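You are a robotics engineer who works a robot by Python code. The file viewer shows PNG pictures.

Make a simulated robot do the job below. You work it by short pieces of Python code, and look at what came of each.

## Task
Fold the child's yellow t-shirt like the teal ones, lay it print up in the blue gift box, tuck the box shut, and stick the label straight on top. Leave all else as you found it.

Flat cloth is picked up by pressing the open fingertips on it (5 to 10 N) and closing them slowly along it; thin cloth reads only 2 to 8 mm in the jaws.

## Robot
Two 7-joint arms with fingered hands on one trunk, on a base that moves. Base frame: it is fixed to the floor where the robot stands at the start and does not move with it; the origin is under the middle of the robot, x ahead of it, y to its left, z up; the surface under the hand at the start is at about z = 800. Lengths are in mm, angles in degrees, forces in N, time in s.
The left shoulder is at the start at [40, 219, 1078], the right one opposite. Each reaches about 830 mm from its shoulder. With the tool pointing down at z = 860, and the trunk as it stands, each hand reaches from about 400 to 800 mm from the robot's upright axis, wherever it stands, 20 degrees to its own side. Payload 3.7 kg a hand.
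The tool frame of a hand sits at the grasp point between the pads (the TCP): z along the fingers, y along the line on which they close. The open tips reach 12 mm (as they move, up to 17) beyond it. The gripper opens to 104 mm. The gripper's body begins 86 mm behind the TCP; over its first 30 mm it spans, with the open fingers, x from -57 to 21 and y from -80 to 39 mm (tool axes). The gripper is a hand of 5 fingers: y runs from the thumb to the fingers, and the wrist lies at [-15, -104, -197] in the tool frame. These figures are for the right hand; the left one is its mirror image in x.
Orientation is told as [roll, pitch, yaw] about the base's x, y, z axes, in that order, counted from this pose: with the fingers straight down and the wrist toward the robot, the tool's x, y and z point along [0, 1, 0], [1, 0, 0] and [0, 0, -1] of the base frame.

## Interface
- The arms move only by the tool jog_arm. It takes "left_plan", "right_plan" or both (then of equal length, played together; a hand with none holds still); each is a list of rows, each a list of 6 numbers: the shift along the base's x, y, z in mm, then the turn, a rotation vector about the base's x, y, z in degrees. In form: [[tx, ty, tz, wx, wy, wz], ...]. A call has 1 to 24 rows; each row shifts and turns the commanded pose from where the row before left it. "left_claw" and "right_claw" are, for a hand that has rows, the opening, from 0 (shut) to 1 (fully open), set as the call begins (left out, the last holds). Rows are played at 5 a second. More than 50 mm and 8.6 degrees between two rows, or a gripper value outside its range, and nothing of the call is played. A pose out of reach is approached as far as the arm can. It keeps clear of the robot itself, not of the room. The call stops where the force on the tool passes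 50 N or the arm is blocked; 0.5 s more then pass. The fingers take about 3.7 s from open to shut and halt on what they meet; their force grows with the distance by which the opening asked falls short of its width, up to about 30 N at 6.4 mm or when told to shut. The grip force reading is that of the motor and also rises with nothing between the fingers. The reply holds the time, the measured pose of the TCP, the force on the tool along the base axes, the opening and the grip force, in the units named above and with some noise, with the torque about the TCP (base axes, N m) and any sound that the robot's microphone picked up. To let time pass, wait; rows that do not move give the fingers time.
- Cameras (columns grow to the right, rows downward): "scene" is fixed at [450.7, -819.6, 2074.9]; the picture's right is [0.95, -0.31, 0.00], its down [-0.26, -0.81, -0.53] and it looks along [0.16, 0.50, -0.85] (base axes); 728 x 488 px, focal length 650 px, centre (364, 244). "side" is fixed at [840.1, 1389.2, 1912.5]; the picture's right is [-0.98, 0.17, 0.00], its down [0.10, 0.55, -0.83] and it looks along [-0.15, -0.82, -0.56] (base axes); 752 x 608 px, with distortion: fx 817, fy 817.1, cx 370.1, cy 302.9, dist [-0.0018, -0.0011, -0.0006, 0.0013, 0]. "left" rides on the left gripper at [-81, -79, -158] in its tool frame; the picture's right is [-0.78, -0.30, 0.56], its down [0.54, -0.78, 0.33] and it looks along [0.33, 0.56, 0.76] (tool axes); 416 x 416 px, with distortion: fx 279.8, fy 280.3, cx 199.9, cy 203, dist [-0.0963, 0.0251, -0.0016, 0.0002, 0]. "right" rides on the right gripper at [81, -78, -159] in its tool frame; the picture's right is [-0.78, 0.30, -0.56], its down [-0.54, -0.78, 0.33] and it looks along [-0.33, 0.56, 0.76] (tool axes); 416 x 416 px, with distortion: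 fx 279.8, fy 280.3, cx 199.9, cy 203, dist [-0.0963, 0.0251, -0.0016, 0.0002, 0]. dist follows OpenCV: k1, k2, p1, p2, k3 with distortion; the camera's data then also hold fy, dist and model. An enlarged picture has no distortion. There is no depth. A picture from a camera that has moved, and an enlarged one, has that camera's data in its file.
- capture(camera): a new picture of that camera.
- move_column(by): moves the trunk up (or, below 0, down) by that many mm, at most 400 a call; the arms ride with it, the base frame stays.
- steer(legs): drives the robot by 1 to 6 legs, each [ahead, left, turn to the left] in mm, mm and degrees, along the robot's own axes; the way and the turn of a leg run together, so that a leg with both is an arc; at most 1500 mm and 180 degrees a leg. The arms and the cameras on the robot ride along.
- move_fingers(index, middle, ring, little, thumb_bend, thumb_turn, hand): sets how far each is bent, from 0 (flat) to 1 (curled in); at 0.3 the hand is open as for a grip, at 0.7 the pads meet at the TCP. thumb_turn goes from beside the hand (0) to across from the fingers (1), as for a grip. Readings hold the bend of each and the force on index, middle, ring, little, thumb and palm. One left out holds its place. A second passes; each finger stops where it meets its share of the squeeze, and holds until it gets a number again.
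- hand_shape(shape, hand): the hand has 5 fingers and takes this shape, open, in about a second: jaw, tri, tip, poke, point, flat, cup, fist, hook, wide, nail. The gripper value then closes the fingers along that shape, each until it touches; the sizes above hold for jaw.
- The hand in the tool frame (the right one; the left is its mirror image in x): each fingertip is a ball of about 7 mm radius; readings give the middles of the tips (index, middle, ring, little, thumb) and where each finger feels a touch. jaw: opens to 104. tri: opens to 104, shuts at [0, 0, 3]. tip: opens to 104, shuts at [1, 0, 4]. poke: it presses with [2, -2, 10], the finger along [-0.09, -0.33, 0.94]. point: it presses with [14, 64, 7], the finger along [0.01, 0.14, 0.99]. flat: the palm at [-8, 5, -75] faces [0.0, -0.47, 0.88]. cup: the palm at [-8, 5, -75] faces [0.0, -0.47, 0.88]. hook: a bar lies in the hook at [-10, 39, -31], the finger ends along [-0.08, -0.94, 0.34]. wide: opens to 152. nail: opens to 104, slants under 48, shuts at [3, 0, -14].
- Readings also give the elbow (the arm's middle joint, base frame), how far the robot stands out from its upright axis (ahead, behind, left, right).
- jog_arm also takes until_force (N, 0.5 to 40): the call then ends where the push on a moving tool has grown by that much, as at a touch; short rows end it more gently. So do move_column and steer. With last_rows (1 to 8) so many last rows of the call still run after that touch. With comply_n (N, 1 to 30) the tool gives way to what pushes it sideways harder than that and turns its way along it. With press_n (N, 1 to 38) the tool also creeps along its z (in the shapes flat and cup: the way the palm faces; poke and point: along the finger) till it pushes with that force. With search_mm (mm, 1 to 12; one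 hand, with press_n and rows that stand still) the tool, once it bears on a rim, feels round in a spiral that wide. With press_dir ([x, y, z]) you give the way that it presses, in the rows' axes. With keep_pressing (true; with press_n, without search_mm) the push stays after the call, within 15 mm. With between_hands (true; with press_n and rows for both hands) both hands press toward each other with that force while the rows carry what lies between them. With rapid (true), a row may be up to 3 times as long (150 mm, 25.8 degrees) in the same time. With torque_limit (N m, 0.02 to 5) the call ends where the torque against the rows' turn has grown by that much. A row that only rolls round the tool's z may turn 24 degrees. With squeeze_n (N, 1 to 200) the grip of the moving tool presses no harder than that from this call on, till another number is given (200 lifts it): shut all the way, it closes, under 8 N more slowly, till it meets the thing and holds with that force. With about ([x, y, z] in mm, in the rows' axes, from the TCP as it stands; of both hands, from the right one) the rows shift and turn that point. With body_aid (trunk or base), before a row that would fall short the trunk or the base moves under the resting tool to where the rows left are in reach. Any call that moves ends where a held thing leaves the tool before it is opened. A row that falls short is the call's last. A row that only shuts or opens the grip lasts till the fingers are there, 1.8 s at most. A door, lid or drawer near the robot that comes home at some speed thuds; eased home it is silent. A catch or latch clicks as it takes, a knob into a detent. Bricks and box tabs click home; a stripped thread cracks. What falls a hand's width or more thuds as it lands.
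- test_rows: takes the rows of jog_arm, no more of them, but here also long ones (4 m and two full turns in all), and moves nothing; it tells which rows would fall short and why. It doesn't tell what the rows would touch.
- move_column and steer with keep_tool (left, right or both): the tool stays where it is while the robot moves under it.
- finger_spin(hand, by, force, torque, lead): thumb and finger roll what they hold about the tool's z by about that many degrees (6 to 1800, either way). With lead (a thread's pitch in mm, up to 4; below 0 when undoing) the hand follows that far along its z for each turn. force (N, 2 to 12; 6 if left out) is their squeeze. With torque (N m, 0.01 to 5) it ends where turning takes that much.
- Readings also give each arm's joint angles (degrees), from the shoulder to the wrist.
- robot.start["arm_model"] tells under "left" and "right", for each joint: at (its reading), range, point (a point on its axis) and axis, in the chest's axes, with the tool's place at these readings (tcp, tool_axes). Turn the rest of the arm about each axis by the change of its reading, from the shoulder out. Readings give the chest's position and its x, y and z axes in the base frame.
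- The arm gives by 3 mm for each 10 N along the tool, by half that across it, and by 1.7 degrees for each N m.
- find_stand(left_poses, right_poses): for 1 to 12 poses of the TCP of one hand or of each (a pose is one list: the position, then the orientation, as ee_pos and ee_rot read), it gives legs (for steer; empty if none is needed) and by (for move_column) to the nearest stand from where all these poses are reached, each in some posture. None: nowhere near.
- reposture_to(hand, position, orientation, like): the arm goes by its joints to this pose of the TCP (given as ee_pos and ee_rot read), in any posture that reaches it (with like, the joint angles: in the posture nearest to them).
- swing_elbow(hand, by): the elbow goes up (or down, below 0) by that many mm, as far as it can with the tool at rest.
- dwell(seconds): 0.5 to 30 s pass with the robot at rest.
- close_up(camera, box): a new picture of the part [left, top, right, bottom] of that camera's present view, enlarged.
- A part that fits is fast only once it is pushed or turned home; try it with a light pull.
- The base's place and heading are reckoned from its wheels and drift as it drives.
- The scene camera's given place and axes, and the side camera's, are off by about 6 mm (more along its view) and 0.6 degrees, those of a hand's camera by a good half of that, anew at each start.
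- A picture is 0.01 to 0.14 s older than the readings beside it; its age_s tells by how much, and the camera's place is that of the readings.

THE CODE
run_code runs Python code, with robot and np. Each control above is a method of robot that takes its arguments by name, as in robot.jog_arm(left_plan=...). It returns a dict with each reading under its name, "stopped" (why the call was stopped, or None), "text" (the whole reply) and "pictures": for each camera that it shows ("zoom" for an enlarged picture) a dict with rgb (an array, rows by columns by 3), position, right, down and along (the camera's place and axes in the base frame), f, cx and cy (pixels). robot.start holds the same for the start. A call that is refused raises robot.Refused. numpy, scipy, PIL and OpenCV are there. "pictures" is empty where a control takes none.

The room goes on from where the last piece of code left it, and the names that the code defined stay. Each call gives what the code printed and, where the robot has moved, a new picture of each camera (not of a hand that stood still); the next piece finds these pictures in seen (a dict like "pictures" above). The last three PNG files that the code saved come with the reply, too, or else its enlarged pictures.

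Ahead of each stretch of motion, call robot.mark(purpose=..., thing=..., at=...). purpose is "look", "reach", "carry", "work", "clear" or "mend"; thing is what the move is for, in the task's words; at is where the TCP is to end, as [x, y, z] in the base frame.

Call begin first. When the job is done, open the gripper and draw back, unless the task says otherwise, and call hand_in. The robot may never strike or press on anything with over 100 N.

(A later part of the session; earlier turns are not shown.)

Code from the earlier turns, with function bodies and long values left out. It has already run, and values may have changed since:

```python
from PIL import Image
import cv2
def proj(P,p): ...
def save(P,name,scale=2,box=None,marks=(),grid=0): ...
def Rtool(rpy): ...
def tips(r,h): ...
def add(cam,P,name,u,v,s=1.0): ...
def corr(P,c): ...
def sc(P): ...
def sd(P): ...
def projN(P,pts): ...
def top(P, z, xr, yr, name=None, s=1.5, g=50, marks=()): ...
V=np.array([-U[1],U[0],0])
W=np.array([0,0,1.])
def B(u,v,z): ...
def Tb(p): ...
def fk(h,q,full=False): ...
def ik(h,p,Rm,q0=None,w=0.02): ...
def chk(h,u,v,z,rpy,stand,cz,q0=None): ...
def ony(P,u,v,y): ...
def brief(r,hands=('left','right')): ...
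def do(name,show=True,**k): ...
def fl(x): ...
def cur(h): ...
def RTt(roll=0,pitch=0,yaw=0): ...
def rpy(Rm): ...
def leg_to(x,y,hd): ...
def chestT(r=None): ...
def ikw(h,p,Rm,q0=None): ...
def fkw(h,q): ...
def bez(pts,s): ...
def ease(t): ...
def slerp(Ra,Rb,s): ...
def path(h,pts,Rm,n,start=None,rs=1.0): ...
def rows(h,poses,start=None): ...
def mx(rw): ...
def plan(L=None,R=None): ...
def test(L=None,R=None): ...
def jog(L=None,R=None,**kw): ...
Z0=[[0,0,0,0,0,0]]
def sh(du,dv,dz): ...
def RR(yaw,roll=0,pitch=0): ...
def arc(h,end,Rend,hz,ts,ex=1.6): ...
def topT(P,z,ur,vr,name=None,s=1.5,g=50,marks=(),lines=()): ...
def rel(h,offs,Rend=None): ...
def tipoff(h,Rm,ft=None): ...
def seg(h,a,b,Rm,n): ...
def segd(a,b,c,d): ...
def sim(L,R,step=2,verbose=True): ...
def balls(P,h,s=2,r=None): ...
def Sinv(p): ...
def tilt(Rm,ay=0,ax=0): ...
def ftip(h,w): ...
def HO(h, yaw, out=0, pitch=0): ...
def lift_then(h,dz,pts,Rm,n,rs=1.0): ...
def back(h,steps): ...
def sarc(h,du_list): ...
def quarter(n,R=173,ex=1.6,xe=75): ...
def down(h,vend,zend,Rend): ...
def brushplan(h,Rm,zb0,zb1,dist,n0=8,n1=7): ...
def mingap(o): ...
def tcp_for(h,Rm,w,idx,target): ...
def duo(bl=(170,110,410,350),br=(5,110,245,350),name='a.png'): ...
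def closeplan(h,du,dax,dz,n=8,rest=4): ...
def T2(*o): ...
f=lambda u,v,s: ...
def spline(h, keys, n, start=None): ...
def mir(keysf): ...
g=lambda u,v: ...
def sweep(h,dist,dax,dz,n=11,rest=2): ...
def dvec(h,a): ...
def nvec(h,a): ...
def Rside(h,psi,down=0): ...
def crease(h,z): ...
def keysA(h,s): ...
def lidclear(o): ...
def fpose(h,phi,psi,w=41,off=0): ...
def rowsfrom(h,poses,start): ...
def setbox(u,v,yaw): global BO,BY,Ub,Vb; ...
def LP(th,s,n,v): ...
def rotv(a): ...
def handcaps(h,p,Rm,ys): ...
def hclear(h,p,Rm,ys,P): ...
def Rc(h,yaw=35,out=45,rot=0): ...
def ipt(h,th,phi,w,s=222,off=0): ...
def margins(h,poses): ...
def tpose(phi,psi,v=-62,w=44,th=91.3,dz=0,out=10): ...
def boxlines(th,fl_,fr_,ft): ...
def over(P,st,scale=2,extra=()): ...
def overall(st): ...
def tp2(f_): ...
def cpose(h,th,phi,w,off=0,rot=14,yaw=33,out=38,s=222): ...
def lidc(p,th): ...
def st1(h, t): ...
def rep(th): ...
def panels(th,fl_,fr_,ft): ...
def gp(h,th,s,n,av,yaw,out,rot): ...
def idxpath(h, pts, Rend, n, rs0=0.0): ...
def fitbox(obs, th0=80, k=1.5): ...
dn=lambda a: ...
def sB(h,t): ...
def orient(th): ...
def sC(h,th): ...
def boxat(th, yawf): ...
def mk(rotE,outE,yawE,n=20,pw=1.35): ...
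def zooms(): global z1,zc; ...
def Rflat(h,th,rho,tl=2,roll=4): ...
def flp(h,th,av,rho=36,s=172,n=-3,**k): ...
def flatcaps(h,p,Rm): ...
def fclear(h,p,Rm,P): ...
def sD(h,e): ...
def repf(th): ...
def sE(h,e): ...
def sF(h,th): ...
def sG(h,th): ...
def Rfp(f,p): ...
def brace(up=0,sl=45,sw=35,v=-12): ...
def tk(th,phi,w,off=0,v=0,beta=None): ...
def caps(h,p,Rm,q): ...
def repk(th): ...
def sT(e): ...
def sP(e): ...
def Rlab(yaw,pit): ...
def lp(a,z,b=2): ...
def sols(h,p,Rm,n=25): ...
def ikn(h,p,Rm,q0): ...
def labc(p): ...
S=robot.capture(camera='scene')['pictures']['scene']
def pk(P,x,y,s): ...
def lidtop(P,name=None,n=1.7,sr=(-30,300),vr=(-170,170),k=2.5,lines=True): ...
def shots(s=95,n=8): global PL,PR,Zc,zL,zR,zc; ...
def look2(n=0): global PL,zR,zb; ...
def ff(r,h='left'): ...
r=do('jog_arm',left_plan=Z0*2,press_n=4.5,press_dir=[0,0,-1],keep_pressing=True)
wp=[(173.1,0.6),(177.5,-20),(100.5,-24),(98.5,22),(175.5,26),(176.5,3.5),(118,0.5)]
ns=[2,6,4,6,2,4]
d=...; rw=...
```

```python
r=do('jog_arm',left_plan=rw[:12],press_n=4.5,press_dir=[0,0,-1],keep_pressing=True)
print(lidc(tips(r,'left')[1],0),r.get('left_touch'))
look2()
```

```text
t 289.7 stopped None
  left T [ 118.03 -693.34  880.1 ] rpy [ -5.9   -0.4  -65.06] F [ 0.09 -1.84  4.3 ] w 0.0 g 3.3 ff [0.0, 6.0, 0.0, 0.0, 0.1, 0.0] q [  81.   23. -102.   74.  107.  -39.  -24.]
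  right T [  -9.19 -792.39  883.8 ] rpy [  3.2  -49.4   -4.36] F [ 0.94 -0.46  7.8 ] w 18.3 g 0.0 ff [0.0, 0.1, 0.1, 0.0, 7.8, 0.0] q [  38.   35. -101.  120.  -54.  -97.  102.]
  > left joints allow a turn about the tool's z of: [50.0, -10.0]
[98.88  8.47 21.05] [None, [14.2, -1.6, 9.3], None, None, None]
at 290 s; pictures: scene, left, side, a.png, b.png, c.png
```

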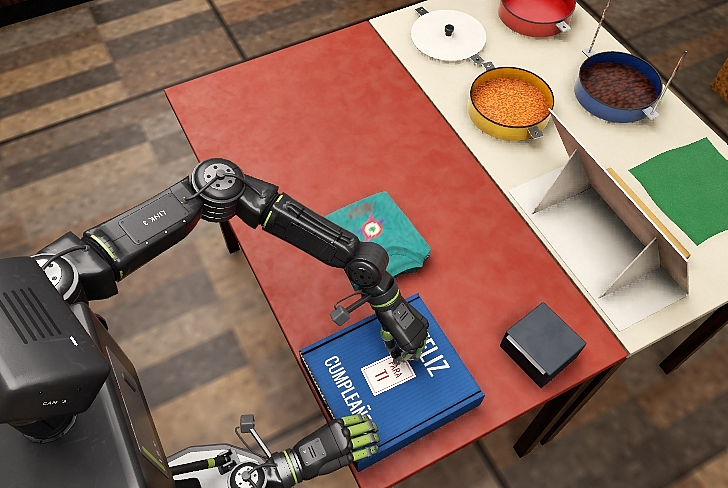

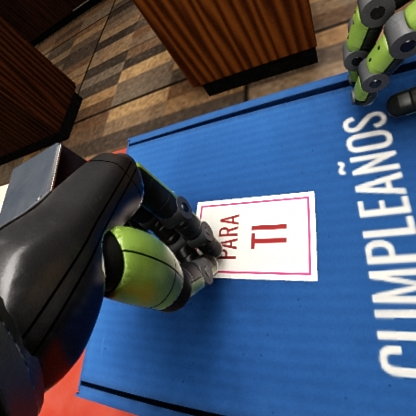

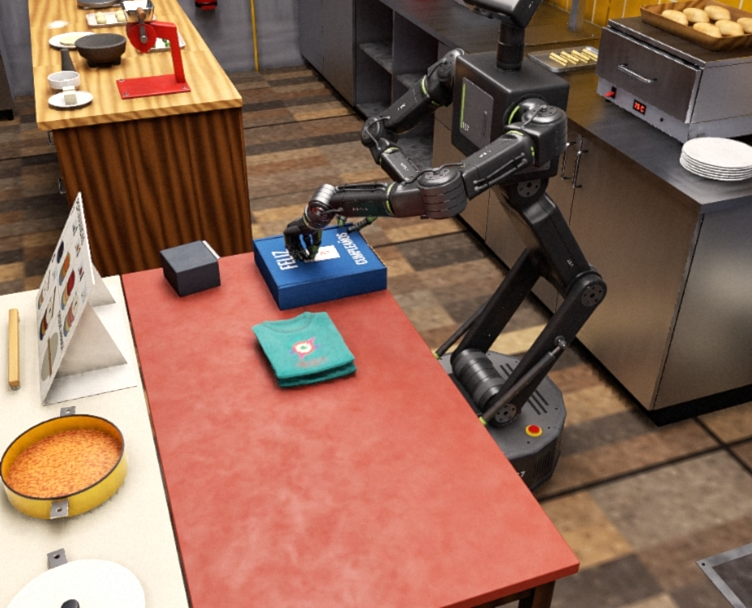

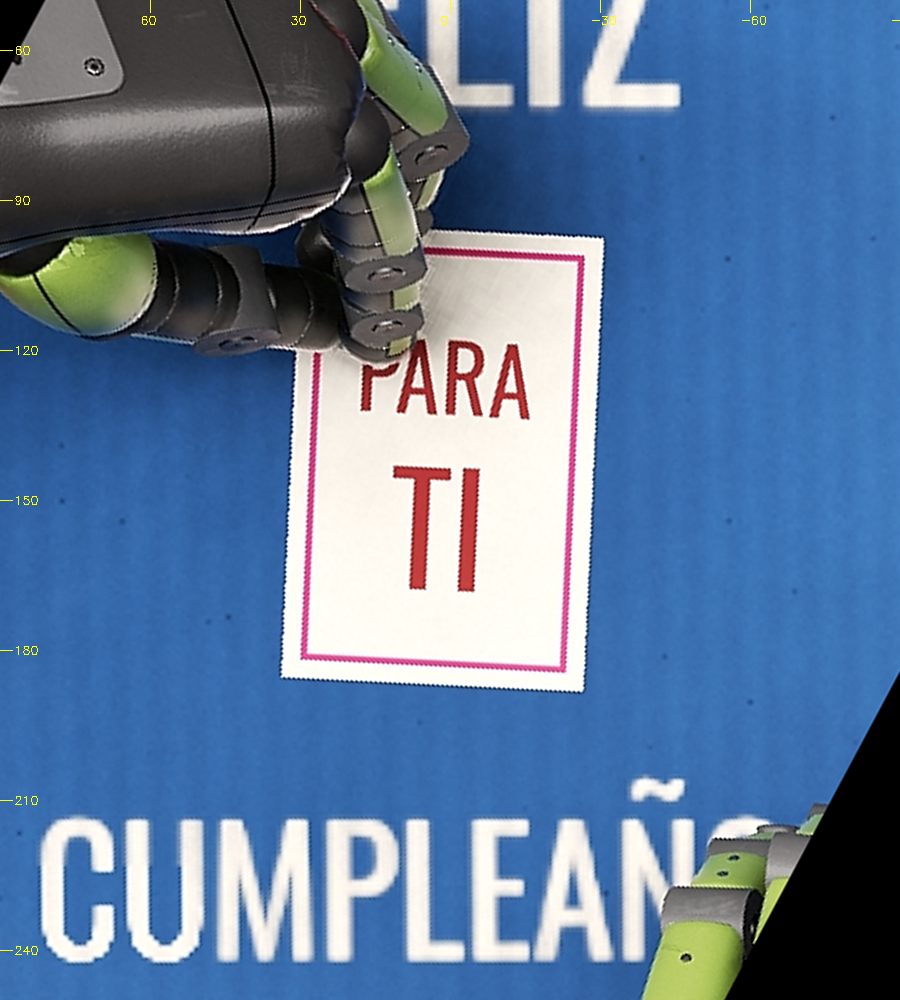

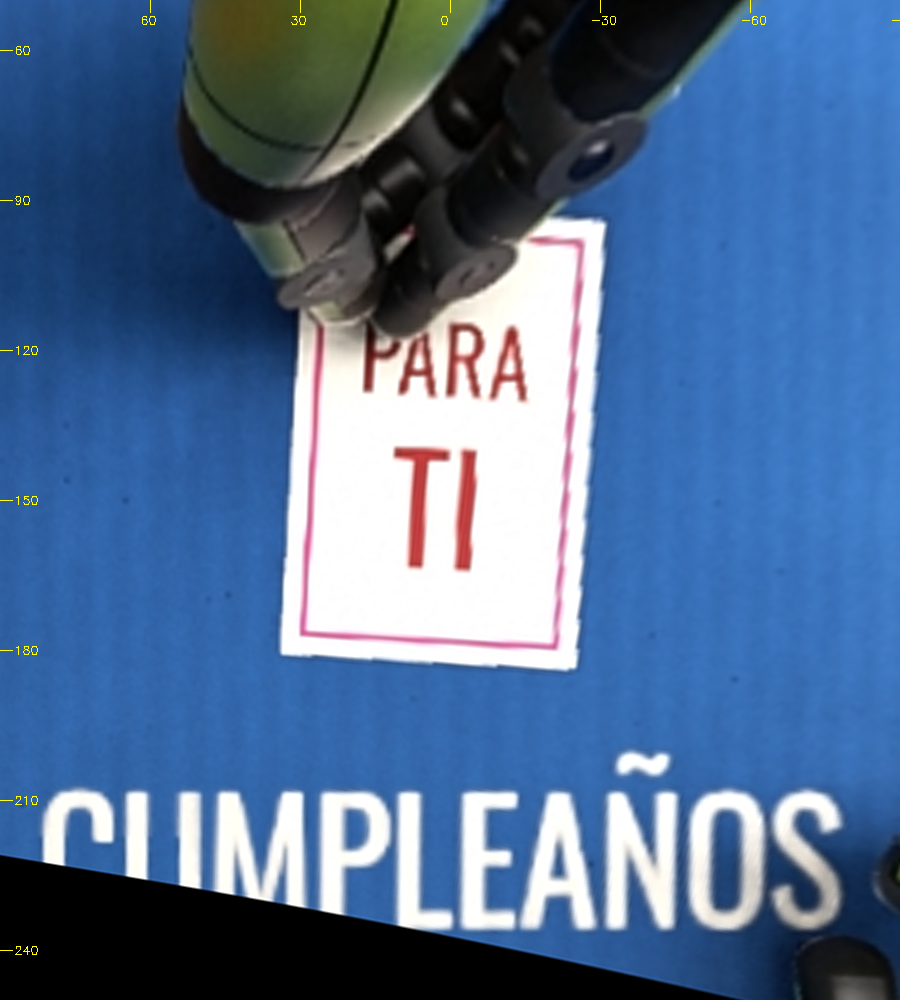

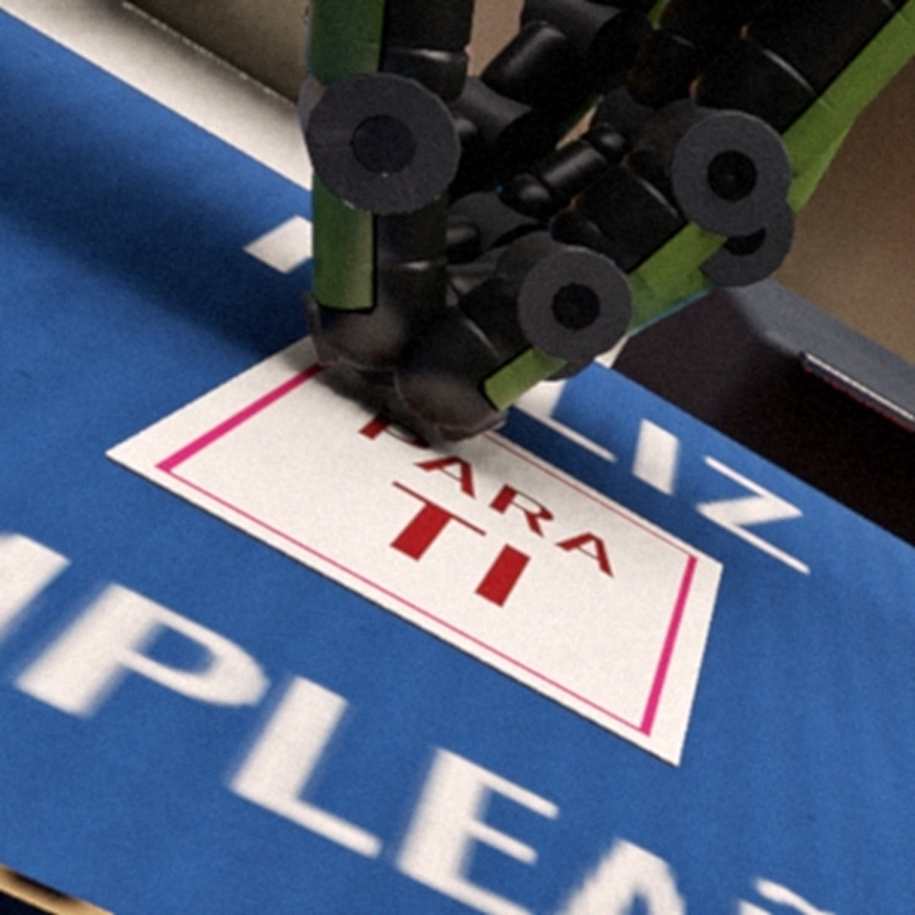

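```python
r=do('jog_arm',left_plan=rw[12:],press_n=4.5,press_dir=[0,0,-1],keep_pressing=True)
print(lidc(tips(r,'left')[1],0),r.get('left_touch'))
look2()
print({k:(v if k!='pictures' else None) for k,v in robot.start.items() if k in('left_ee_pos','left_ee_rot','right_ee_pos','right_ee_rot')})
P0=robot.start['pictures']['scene']
topT(sc(P0),802.5,(-100,620),(-950,-250),'b.png',s=1.3)
Sn=robot.capture(camera='scene')['pictures']['scene']
topT(sc(Sn),802.5,(-100,620),(-950,-250),'c.png',s=1.3)
```

```text
t 292.6 stopped None
  left T [  98.59 -715.18  878.6 ] rpy [ -6.    -0.2  -65.06] F [-2.55 -0.07  5.6 ] w 0.0 g 2.8 ff [0.0, 6.3, 1.3, 0.0, 0.1, 0.0] q [  81.   22. -102.   78.  101.  -38.  -16.]
  right T [  -9.21 -792.49  883.9 ] rpy [  3.2  -49.5   -4.36] F [ 1.64 -0.48  7.8 ] w 18.6 g 0.1 ff [0.0, 0.1, 0.1, 0.1, 8.0, 0.0] q [  38.   35. -101.  120.  -54.  -97.  102.]
  > left joints allow a turn about the tool's z of: [60.0, -10.0]
[119.15   8.49  -0.24] [None, [12.8, -4.1, 7.2], [31.8, -0.2, 7.2], None, None]
{'left_ee_pos': [533.2, 255.5, 1021.6], 'left_ee_rot': [-0.1, -0.3, -0.2], 'right_ee_pos': [524.2, -105.1, 998.7], 'right_ee_rot': [0.2, -0.3, -0.4]}
at 293 s; pictures: scene, left, side, a.png, b.png, c.png
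```

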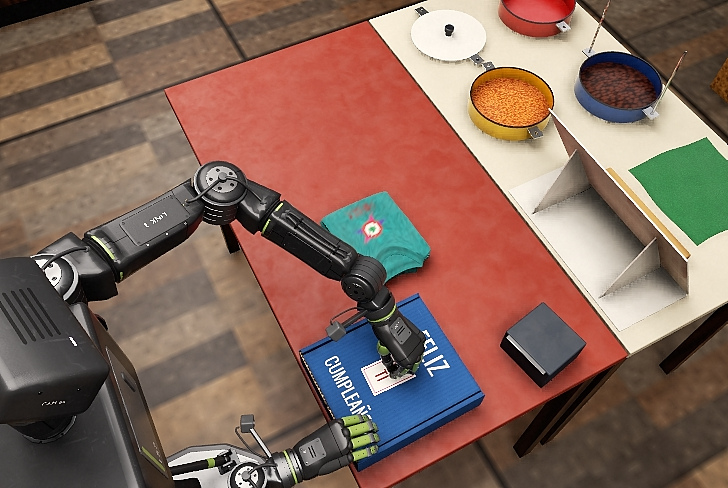

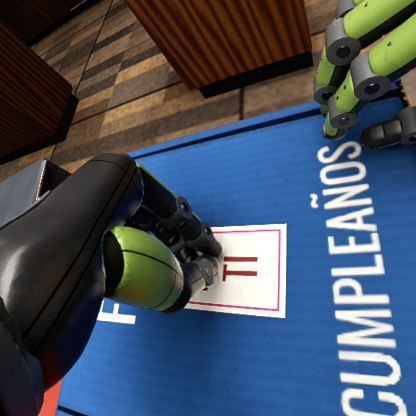

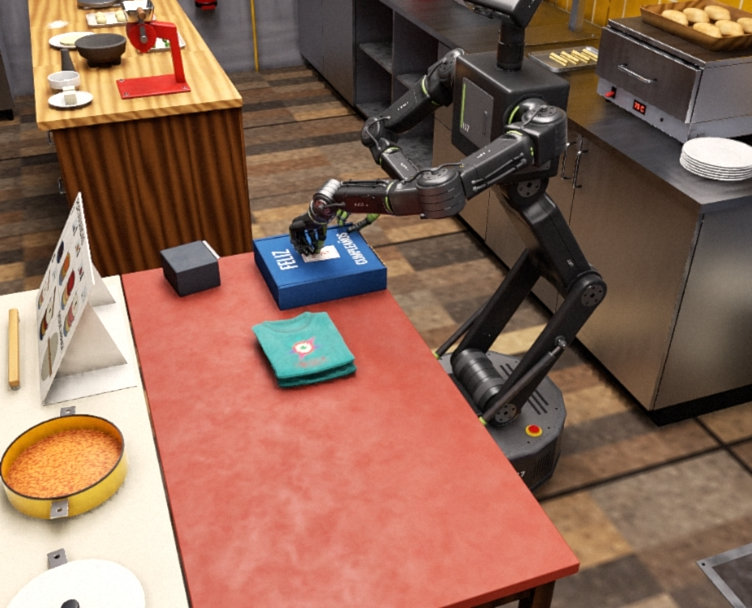

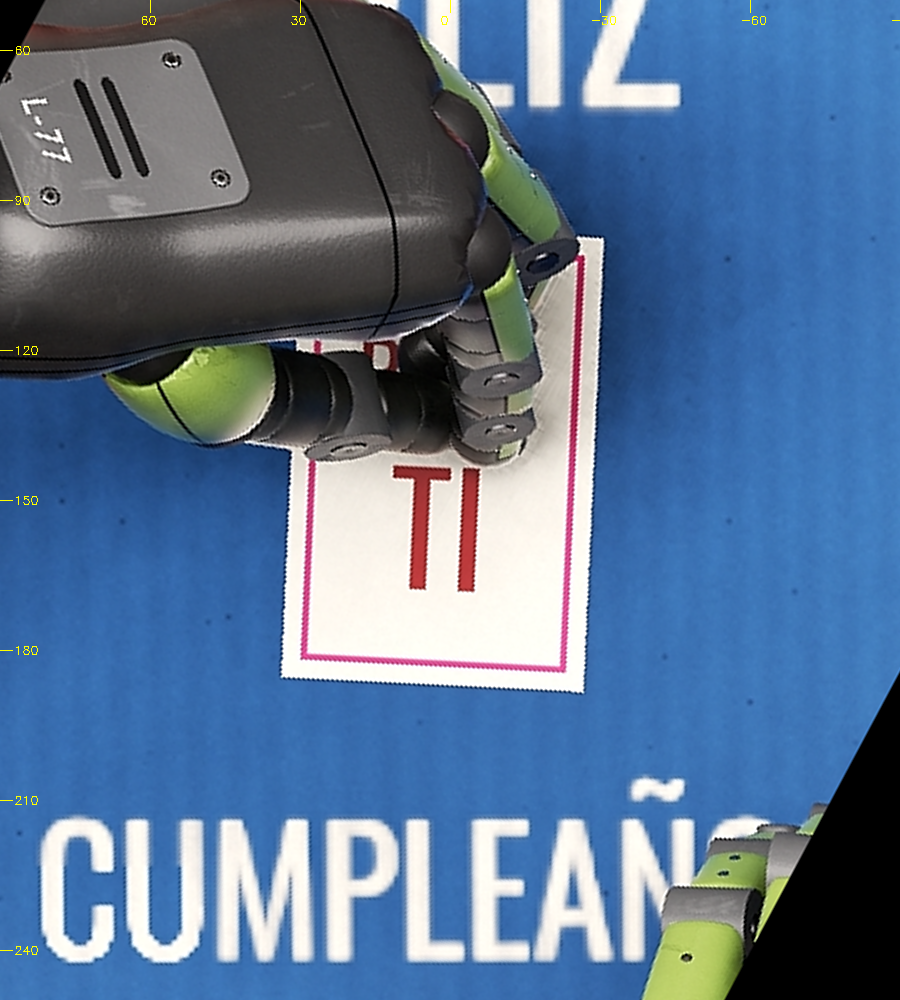

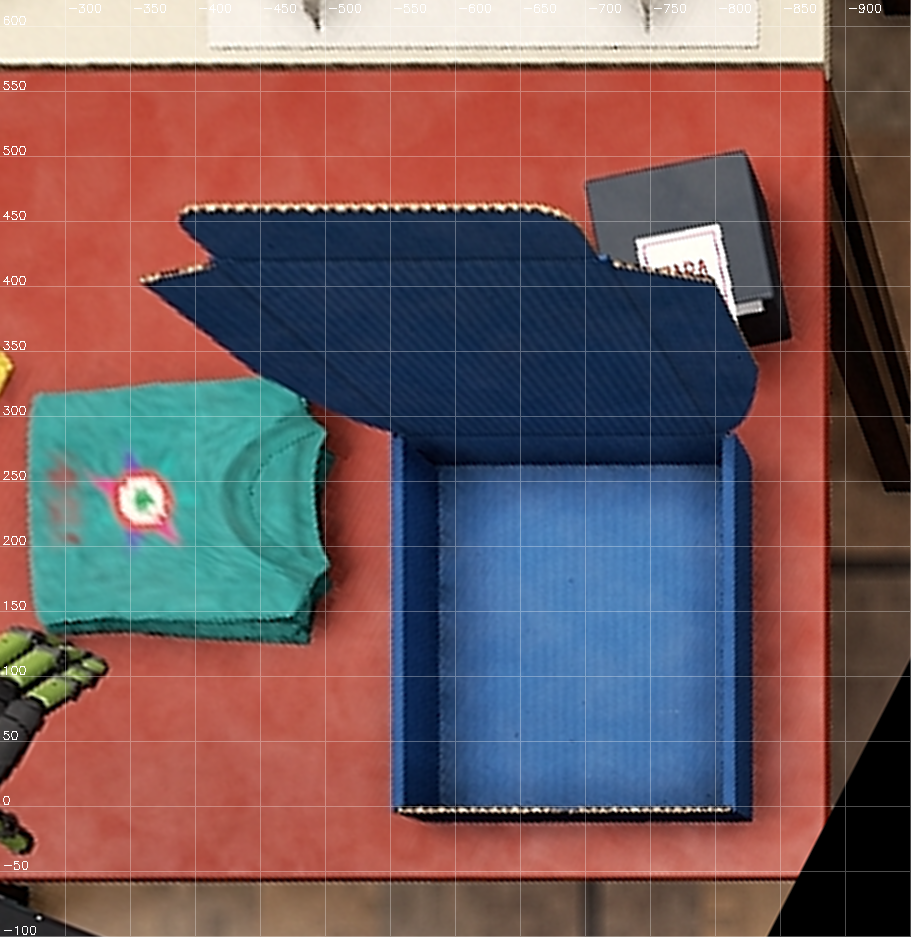

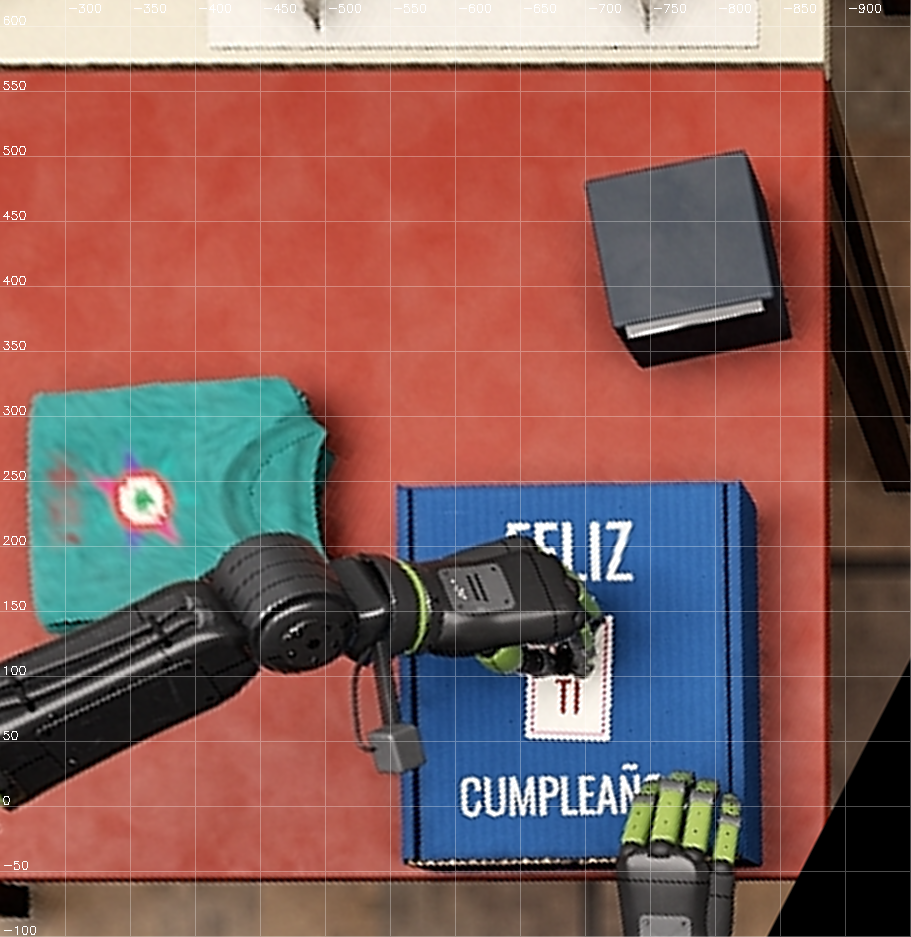

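```python
pl,Rl=cur('left');pr,Rr_=cur('right')
eL=B(110,-500,1030);eR=B(-20,-830,1040)
Lp=path('left',[pl+W*90,eL-V*80,eL],HO('left',-50,6),11)
Rp=path('right',[pr+W*90,eR],Rlab(BY,55),11)
t=test(Lp,Rp);sim(Lp,Rp,2)
print([np.round(lidc(p,0)) for p,_ in Lp[:4]],[np.round(lidc(p,0)) for p,_ in Rp[:4]])
```

```text
{'left_plan': (np.float64(34.3), np.float64(1.8)), 'right_plan': (np.float64(19.6), np.float64(1.8))}
right hand would fall short: row 8, 9, 10, 11 (row 8: joint 4 at its end (1 is at the shoulder); short by 15.0 mm and 1.0 degrees; the last pose is in reach with the trunk moved by -250.0 mm; with body_aid the robot looks for a place from which the rows are in reach)
left fingertips at the last pose, as now bent (base frame): [[637.0, -190.0, 1024.0], [646.0, -175.0, 1024.0], [658.0, -164.0, 1025.0], [671.0, -155.0, 1035.0], [634.0, -178.0, 1026.0]]
right fingertips at the last pose, as now bent (base frame): [[579.0, -523.0, 1041.0], [582.0, -540.0, 1041.0], [584.0, -557.0, 1045.0], [582.0, -572.0, 1056.0], [554.0, -534.0, 1025.0]]
1  l [  99. -709.  912.] e0 m48 r [  -9. -793.  903.] e0 m19 gap 87 ('fing', 'fing')
3  l [ 102. -676.  959.] e0 m54 r [ -10. -796.  936.] e0 m12 gap 113 ('fing', 'fing')
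5  l [ 105. -620.  998.] e0 m54 r [ -12. -803.  974.] e0 m4 gap 165 ('fing', 'fing')
7  l [ 109. -560. 1021.] e0 m53 r [ -16. -815. 1009.] e11 m1 gap 230 ('fing', 'fing')
9  l [ 110. -513. 1029.] e0 m54 r [ -19. -826. 1033.] e25 m1 gap 265 ('upper', 'cam')
10  l [ 110. -500. 1030.] e0 m54 r [ -20. -830. 1040.] e28 m1 gap 266 ('upper', 'cam')
[array([129.,  25.,  -4.]), array([128.,  45.,   2.]), array([127.,  69.,  14.]), array([125.,  92.,  35.])] [array([238.,  25., -80.]), array([238.,  36., -81.]), array([238.,  52., -82.]), array([239.,  69., -84.])]
at 293 s; pictures: scene, side
```

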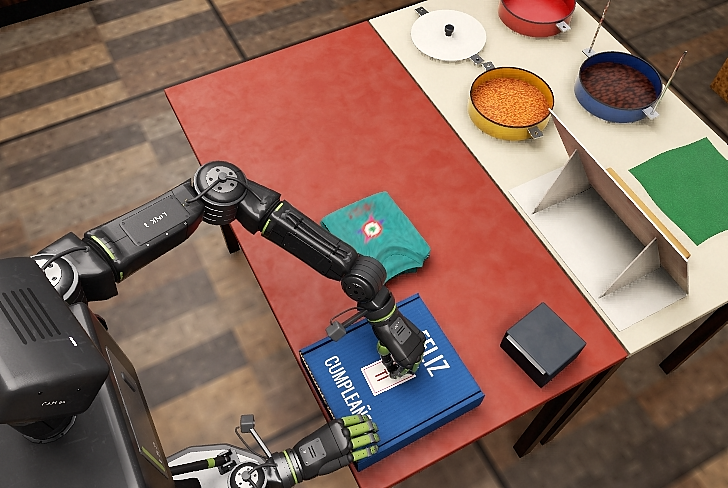

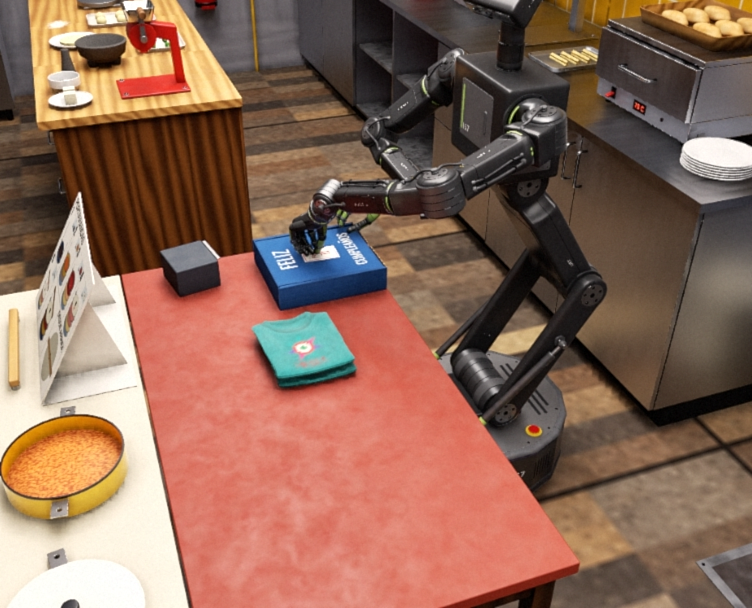

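```python
eR=B(45,-920,1030)
Rp=path('right',[pr+W*80,eR],Rlab(BY-8,55),11)
t=test(Lp,Rp);sim(Lp,Rp,2)
if t['text'].startswith('every row'):
    k=plan(Lp,Rp)
    robot.mark(purpose='clear',thing='draw both hands back from the gift box',at=fl(eL))
    r=do('jog_arm',left_plan=k['left_plan'][:2],right_plan=k['right_plan'][:2])
    r=do('jog_arm',left_plan=k['left_plan'][2:]+Z0*2,right_plan=k['right_plan'][2:]+Z0*2,left_claw=1,right_claw=1)
    c=proj(sc(S),LP(0,135,0,0))
    zb=robot.close_up(camera='scene',box=[int(c[0]-135),int(c[1]-100),int(c[0]+135),int(c[1]+100)])['pictures']['zoom']
    a=lidtop(sc(zb),'a.png',n=1,sr=(-20,300),vr=(-150,150),k=3)
    Sd=robot.capture(camera='side')['pictures']['side'];c=proj(sd(Sd),LP(0,135,-25,0))
    zs=robot.close_up(camera='side',box=[int(c[0]-80),int(c[1]-60),int(c[0]+80),int(c[1]+60)])['pictures']['zoom'];save(zs,'b.png',1.4)
    save(zb,'c.png',1.4)
```

```text
{'left_plan': (np.float64(34.3), np.float64(1.8)), 'right_plan': (np.float64(25.5), np.float64(1.9))}
every row is in reach
left fingertips at the last pose, as now bent (base frame): [[637.0, -190.0, 1024.0], [646.0, -175.0, 1024.0], [658.0, -164.0, 1025.0], [671.0, -155.0, 1035.0], [634.0, -178.0, 1026.0]]
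right fingertips at the last pose, as now bent (base frame): [[659.0, -603.0, 1031.0], [660.0, -619.0, 1031.0], [659.0, -637.0, 1035.0], [655.0, -652.0, 1046.0], [633.0, -610.0, 1015.0]]
1  l [  99. -709.  912.] e0 m48 r [  -8. -796.  909.] e0 m18 gap 88 ('fing', 'fing')
3  l [ 102. -676.  959.] e0 m54 r [  -0. -814.  947.] e0 m11 gap 120 ('fing', 'fing')
5  l [ 105. -620.  998.] e0 m54 r [  14. -847.  982.] e0 m4 gap 191 ('fing', 'fing')
7  l [ 109. -560. 1021.] e0 m53 r [  29. -883. 1009.] e0 m2 gap 250 ('cam', 'cam')
9  l [ 110. -513. 1029.] e0 m54 r [  41. -912. 1026.] e0 m2 gap 300 ('cam', 'cam')
10  l [ 110. -500. 1030.] e0 m54 r [  45. -920. 1030.] e0 m2 gap 316 ('cam', 'cam')
t 293.6 stopped None
  left T [  99.25 -708.3   909.1 ] rpy [ -6.    -0.1  -63.16] F [-0.03 -0.2  -0.6 ] w 0.0 g 3.1 ff [0.1, 0.0, 0.0, 0.0, 0.0, 0.0] q [  84.   25. -101.   82.   99.  -40.  -10.]
  right T [  -8.39 -795.98  905.  ] rpy [  2.2  -47.4   -4.06] F [-0.97  0.27  0.  ] w 15.6 g 0.1 ff [0.0, 0.1, 0.1, 0.0, 0.1, 0.1] q [ 39.  36. -99. 126. -50. -98.  97.]
  > left joints allow a turn about the tool's z of: [70.0, -160.0]
  > right joints allow a turn about the tool's z of: [100.0, -250.0]
t 296.3 stopped None
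  left T [ 110.17 -498.76 1027.  ] rpy [ -6.     0.2  -49.86] F [ 0.   0.  -0.6] w 103.2 g 0.0 ff [0.0, 0.1, 0.0, 0.1, 0.0, 0.0] q [ 96.  54. -97.  91. 110. -54. -17.]
  right T [  44.22 -920.17 1026.  ] rpy [ -0.2  -34.6   -6.76] F [-0.84 -0.16 -0.2 ] w 97.5 g 0.0 ff [0.1, 0.0, 0.1, 0.1, 0.0, 0.0] q [ 58.  62. -77. 142.  -3. -86.  87.]
  > left joints allow a turn about the tool's z of: [90.0, -200.0]
  > right joints allow a turn about the tool's z of: [30.0, -300.0]
at 298 s; pictures: scene, right, left, side, a.png, b.png, c.png
```

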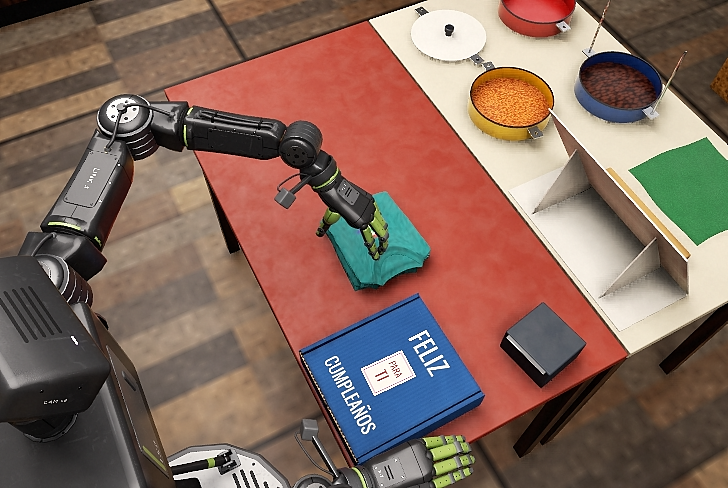

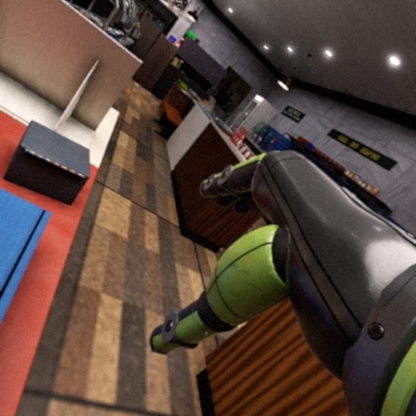

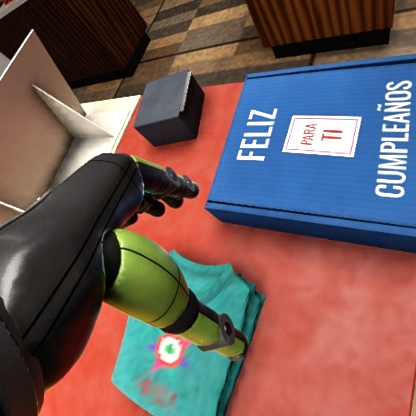

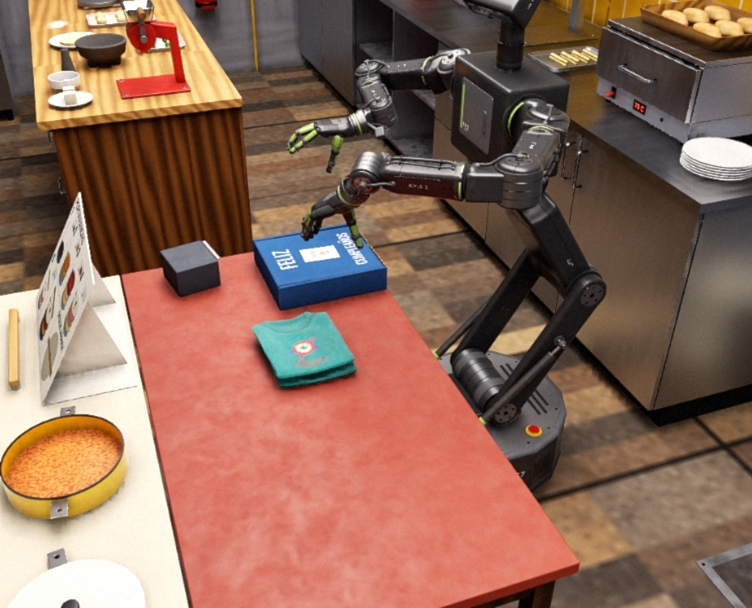

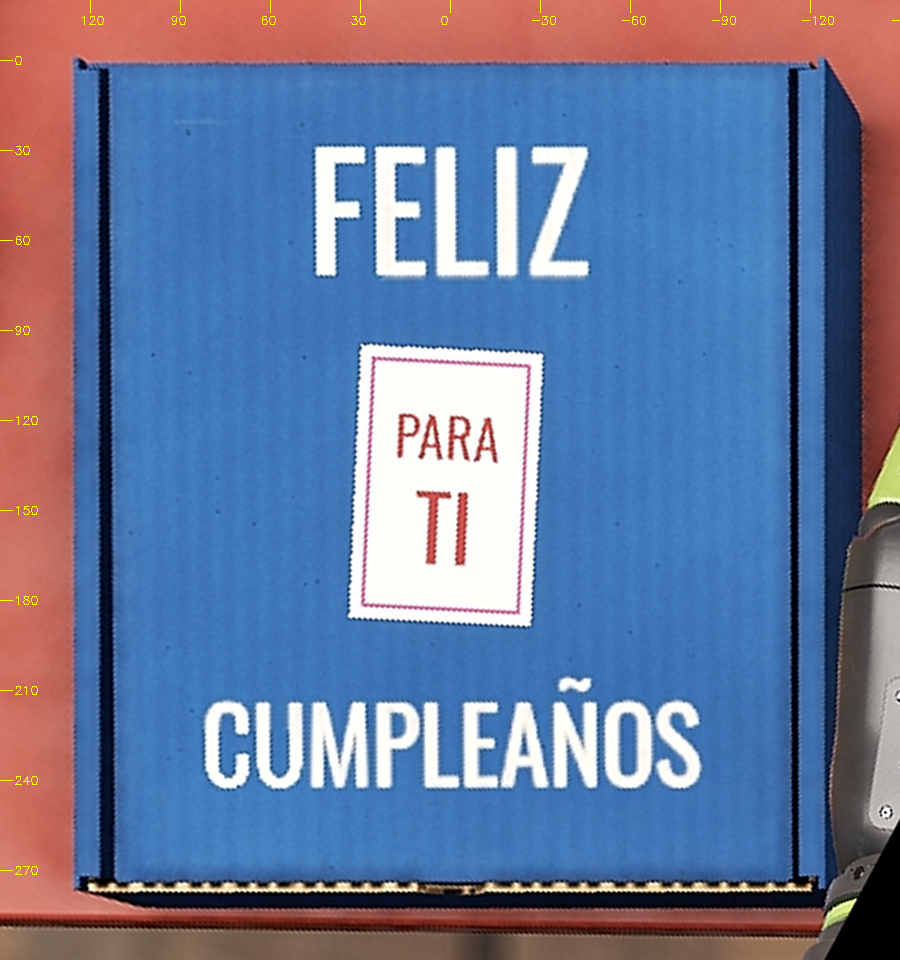

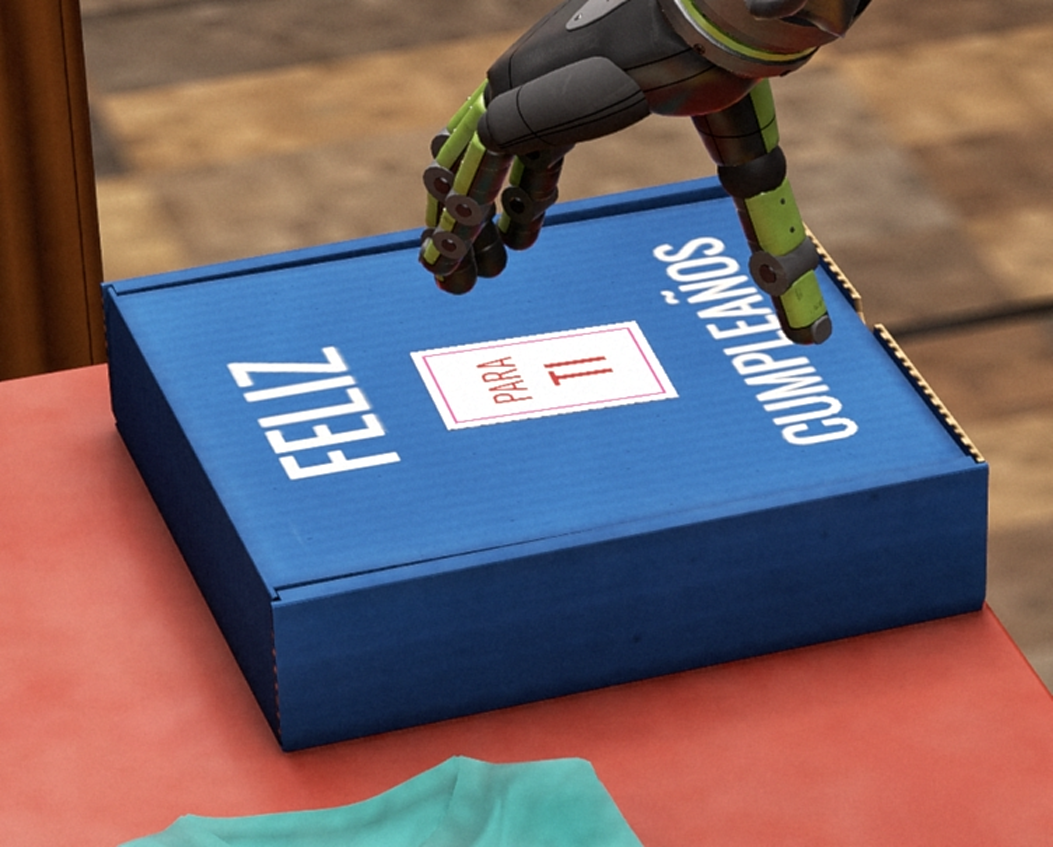

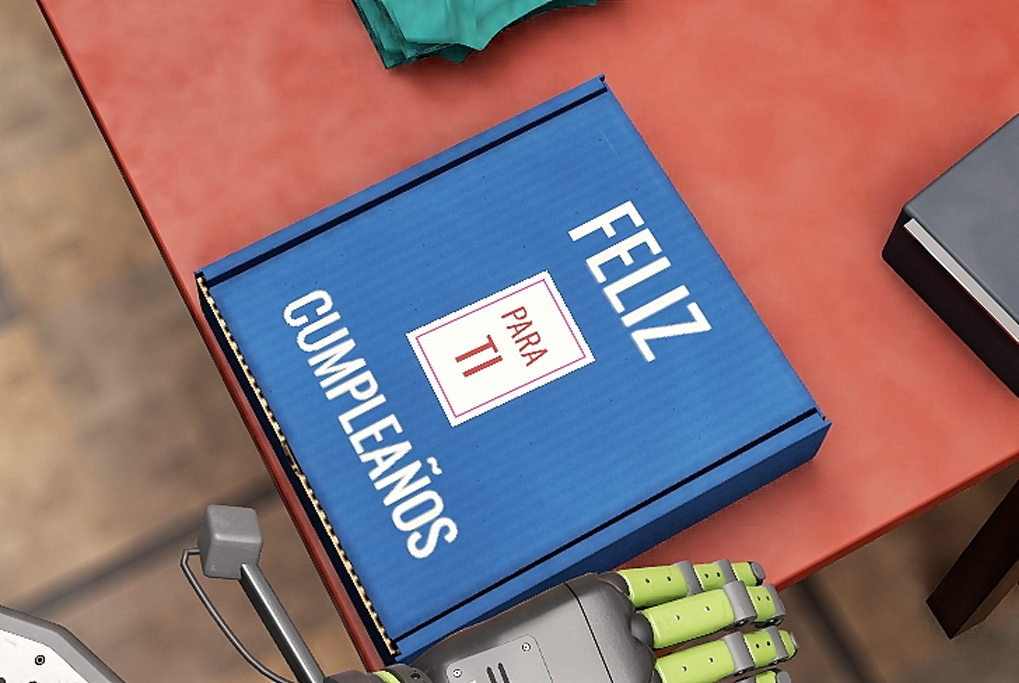

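```python
r=robot.dwell(seconds=2)
zb2=robot.close_up(camera='scene',box=[int(c0_[0]-135),int(c0_[1]-100),int(c0_[0]+135),int(c0_[1]+100)])['pictures']['zoom'] if (c0_:=proj(sc(S),LP(0,135,0,0))) is not None else None
a2=lidtop(sc(zb2),None,n=1,sr=(-20,300),vr=(-150,150),k=3)
for im in(a,a2):
    m=(im[300:680,300:600].min(axis=2)>170).astype(np.uint8)
    cs=max(cv2.findContours(m,cv2.RETR_EXTERNAL,cv2.CHAIN_APPROX_NONE)[0],key=cv2.contourArea);(x,y),(w,h),an=cv2.minAreaRect(cs)
    print('label centre s,v',(y+300)/3-20,150-(x+300)/3,'size',w/3,h/3,'angle',an)
Sn=robot.capture(camera='scene')['pictures']['scene'];Dn=robot.capture(camera='side')['pictures']['side']
Image.fromarray(np.vstack([robot.start['pictures']['scene']['rgb'],Sn['rgb']])).save('a.png')
Image.fromarray(np.hstack([robot.start['pictures']['side']['rgb'],Dn['rgb']])).save('b.png')
zl=robot.close_up(camera='left',box=[200,40,416,256])['pictures']['zoom'];save(zl,'c.png',2.2)
```

```text
label centre s,v 141.5812530517578 1.5729777018229072 size 61.283487955729164 91.44624837239583 angle 2.642545223236084
label centre s,v 141.5812530517578 1.5729777018229072 size 61.283487955729164 91.44624837239583 angle 2.642545223236084
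at 305 s; pictures: scene, side, a.png, b.png, c.png
```

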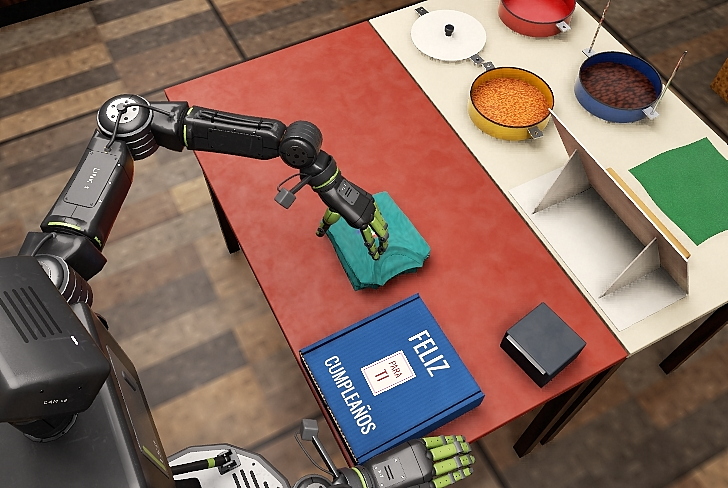

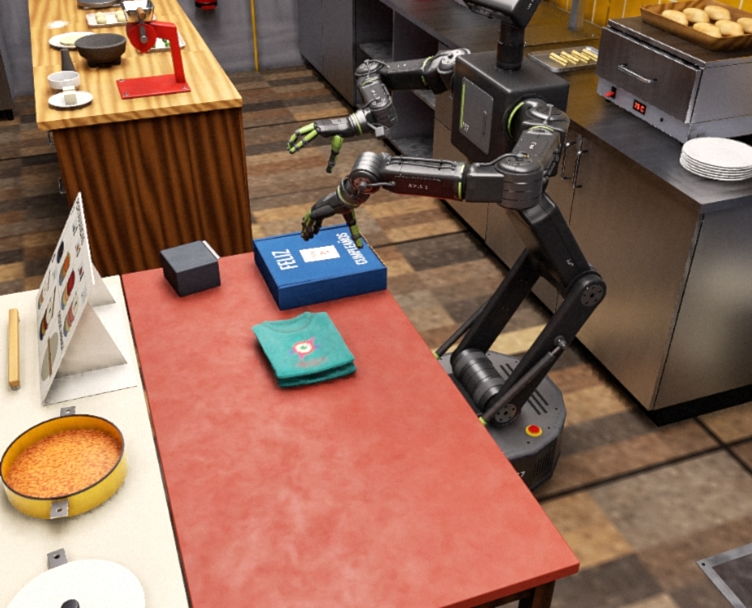

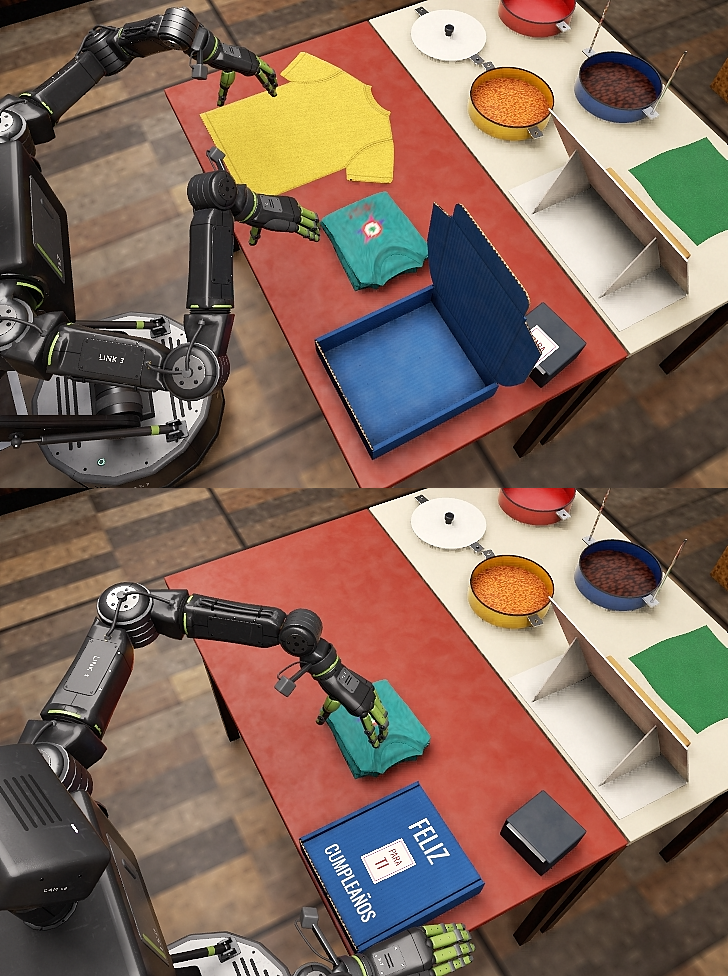

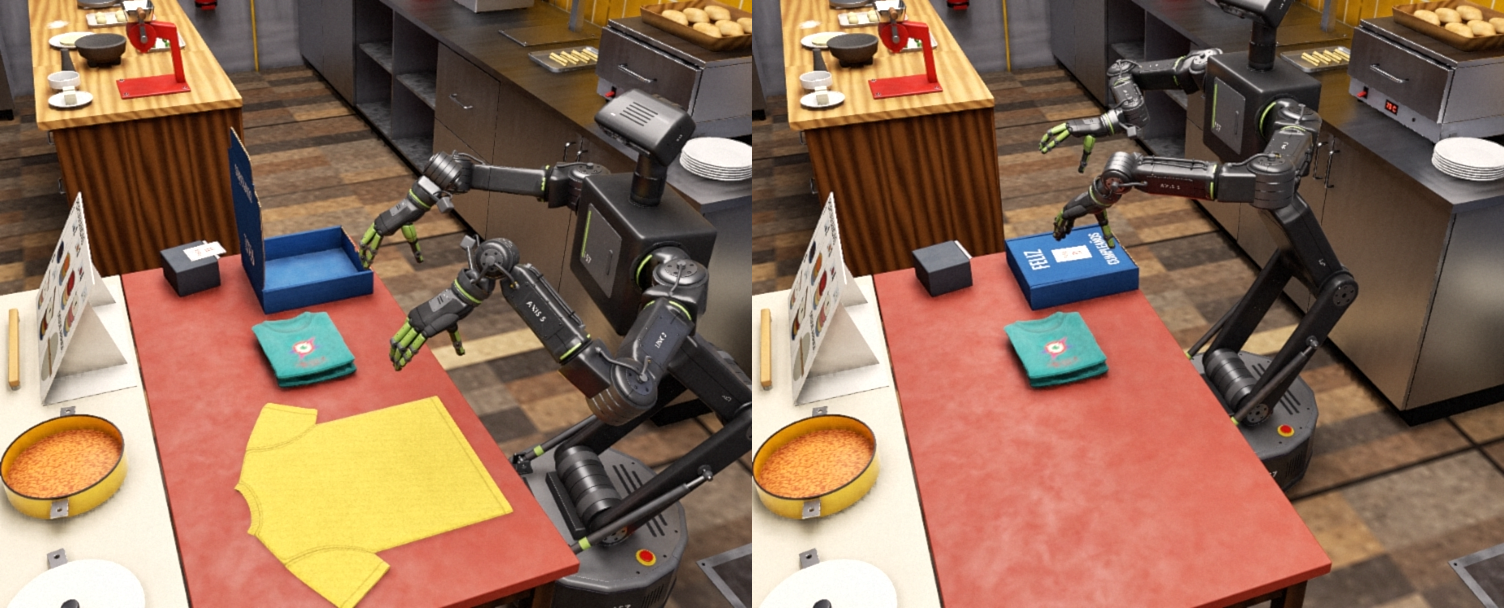

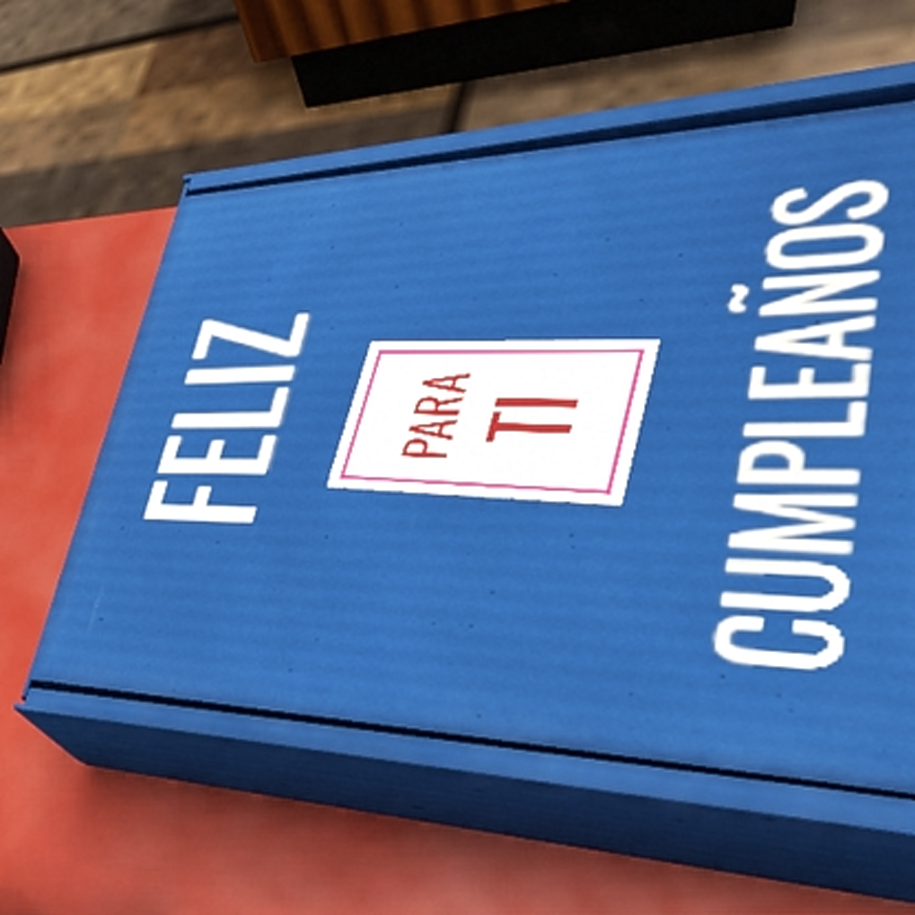

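Request:
hand_in()

```text
Handed in.
```

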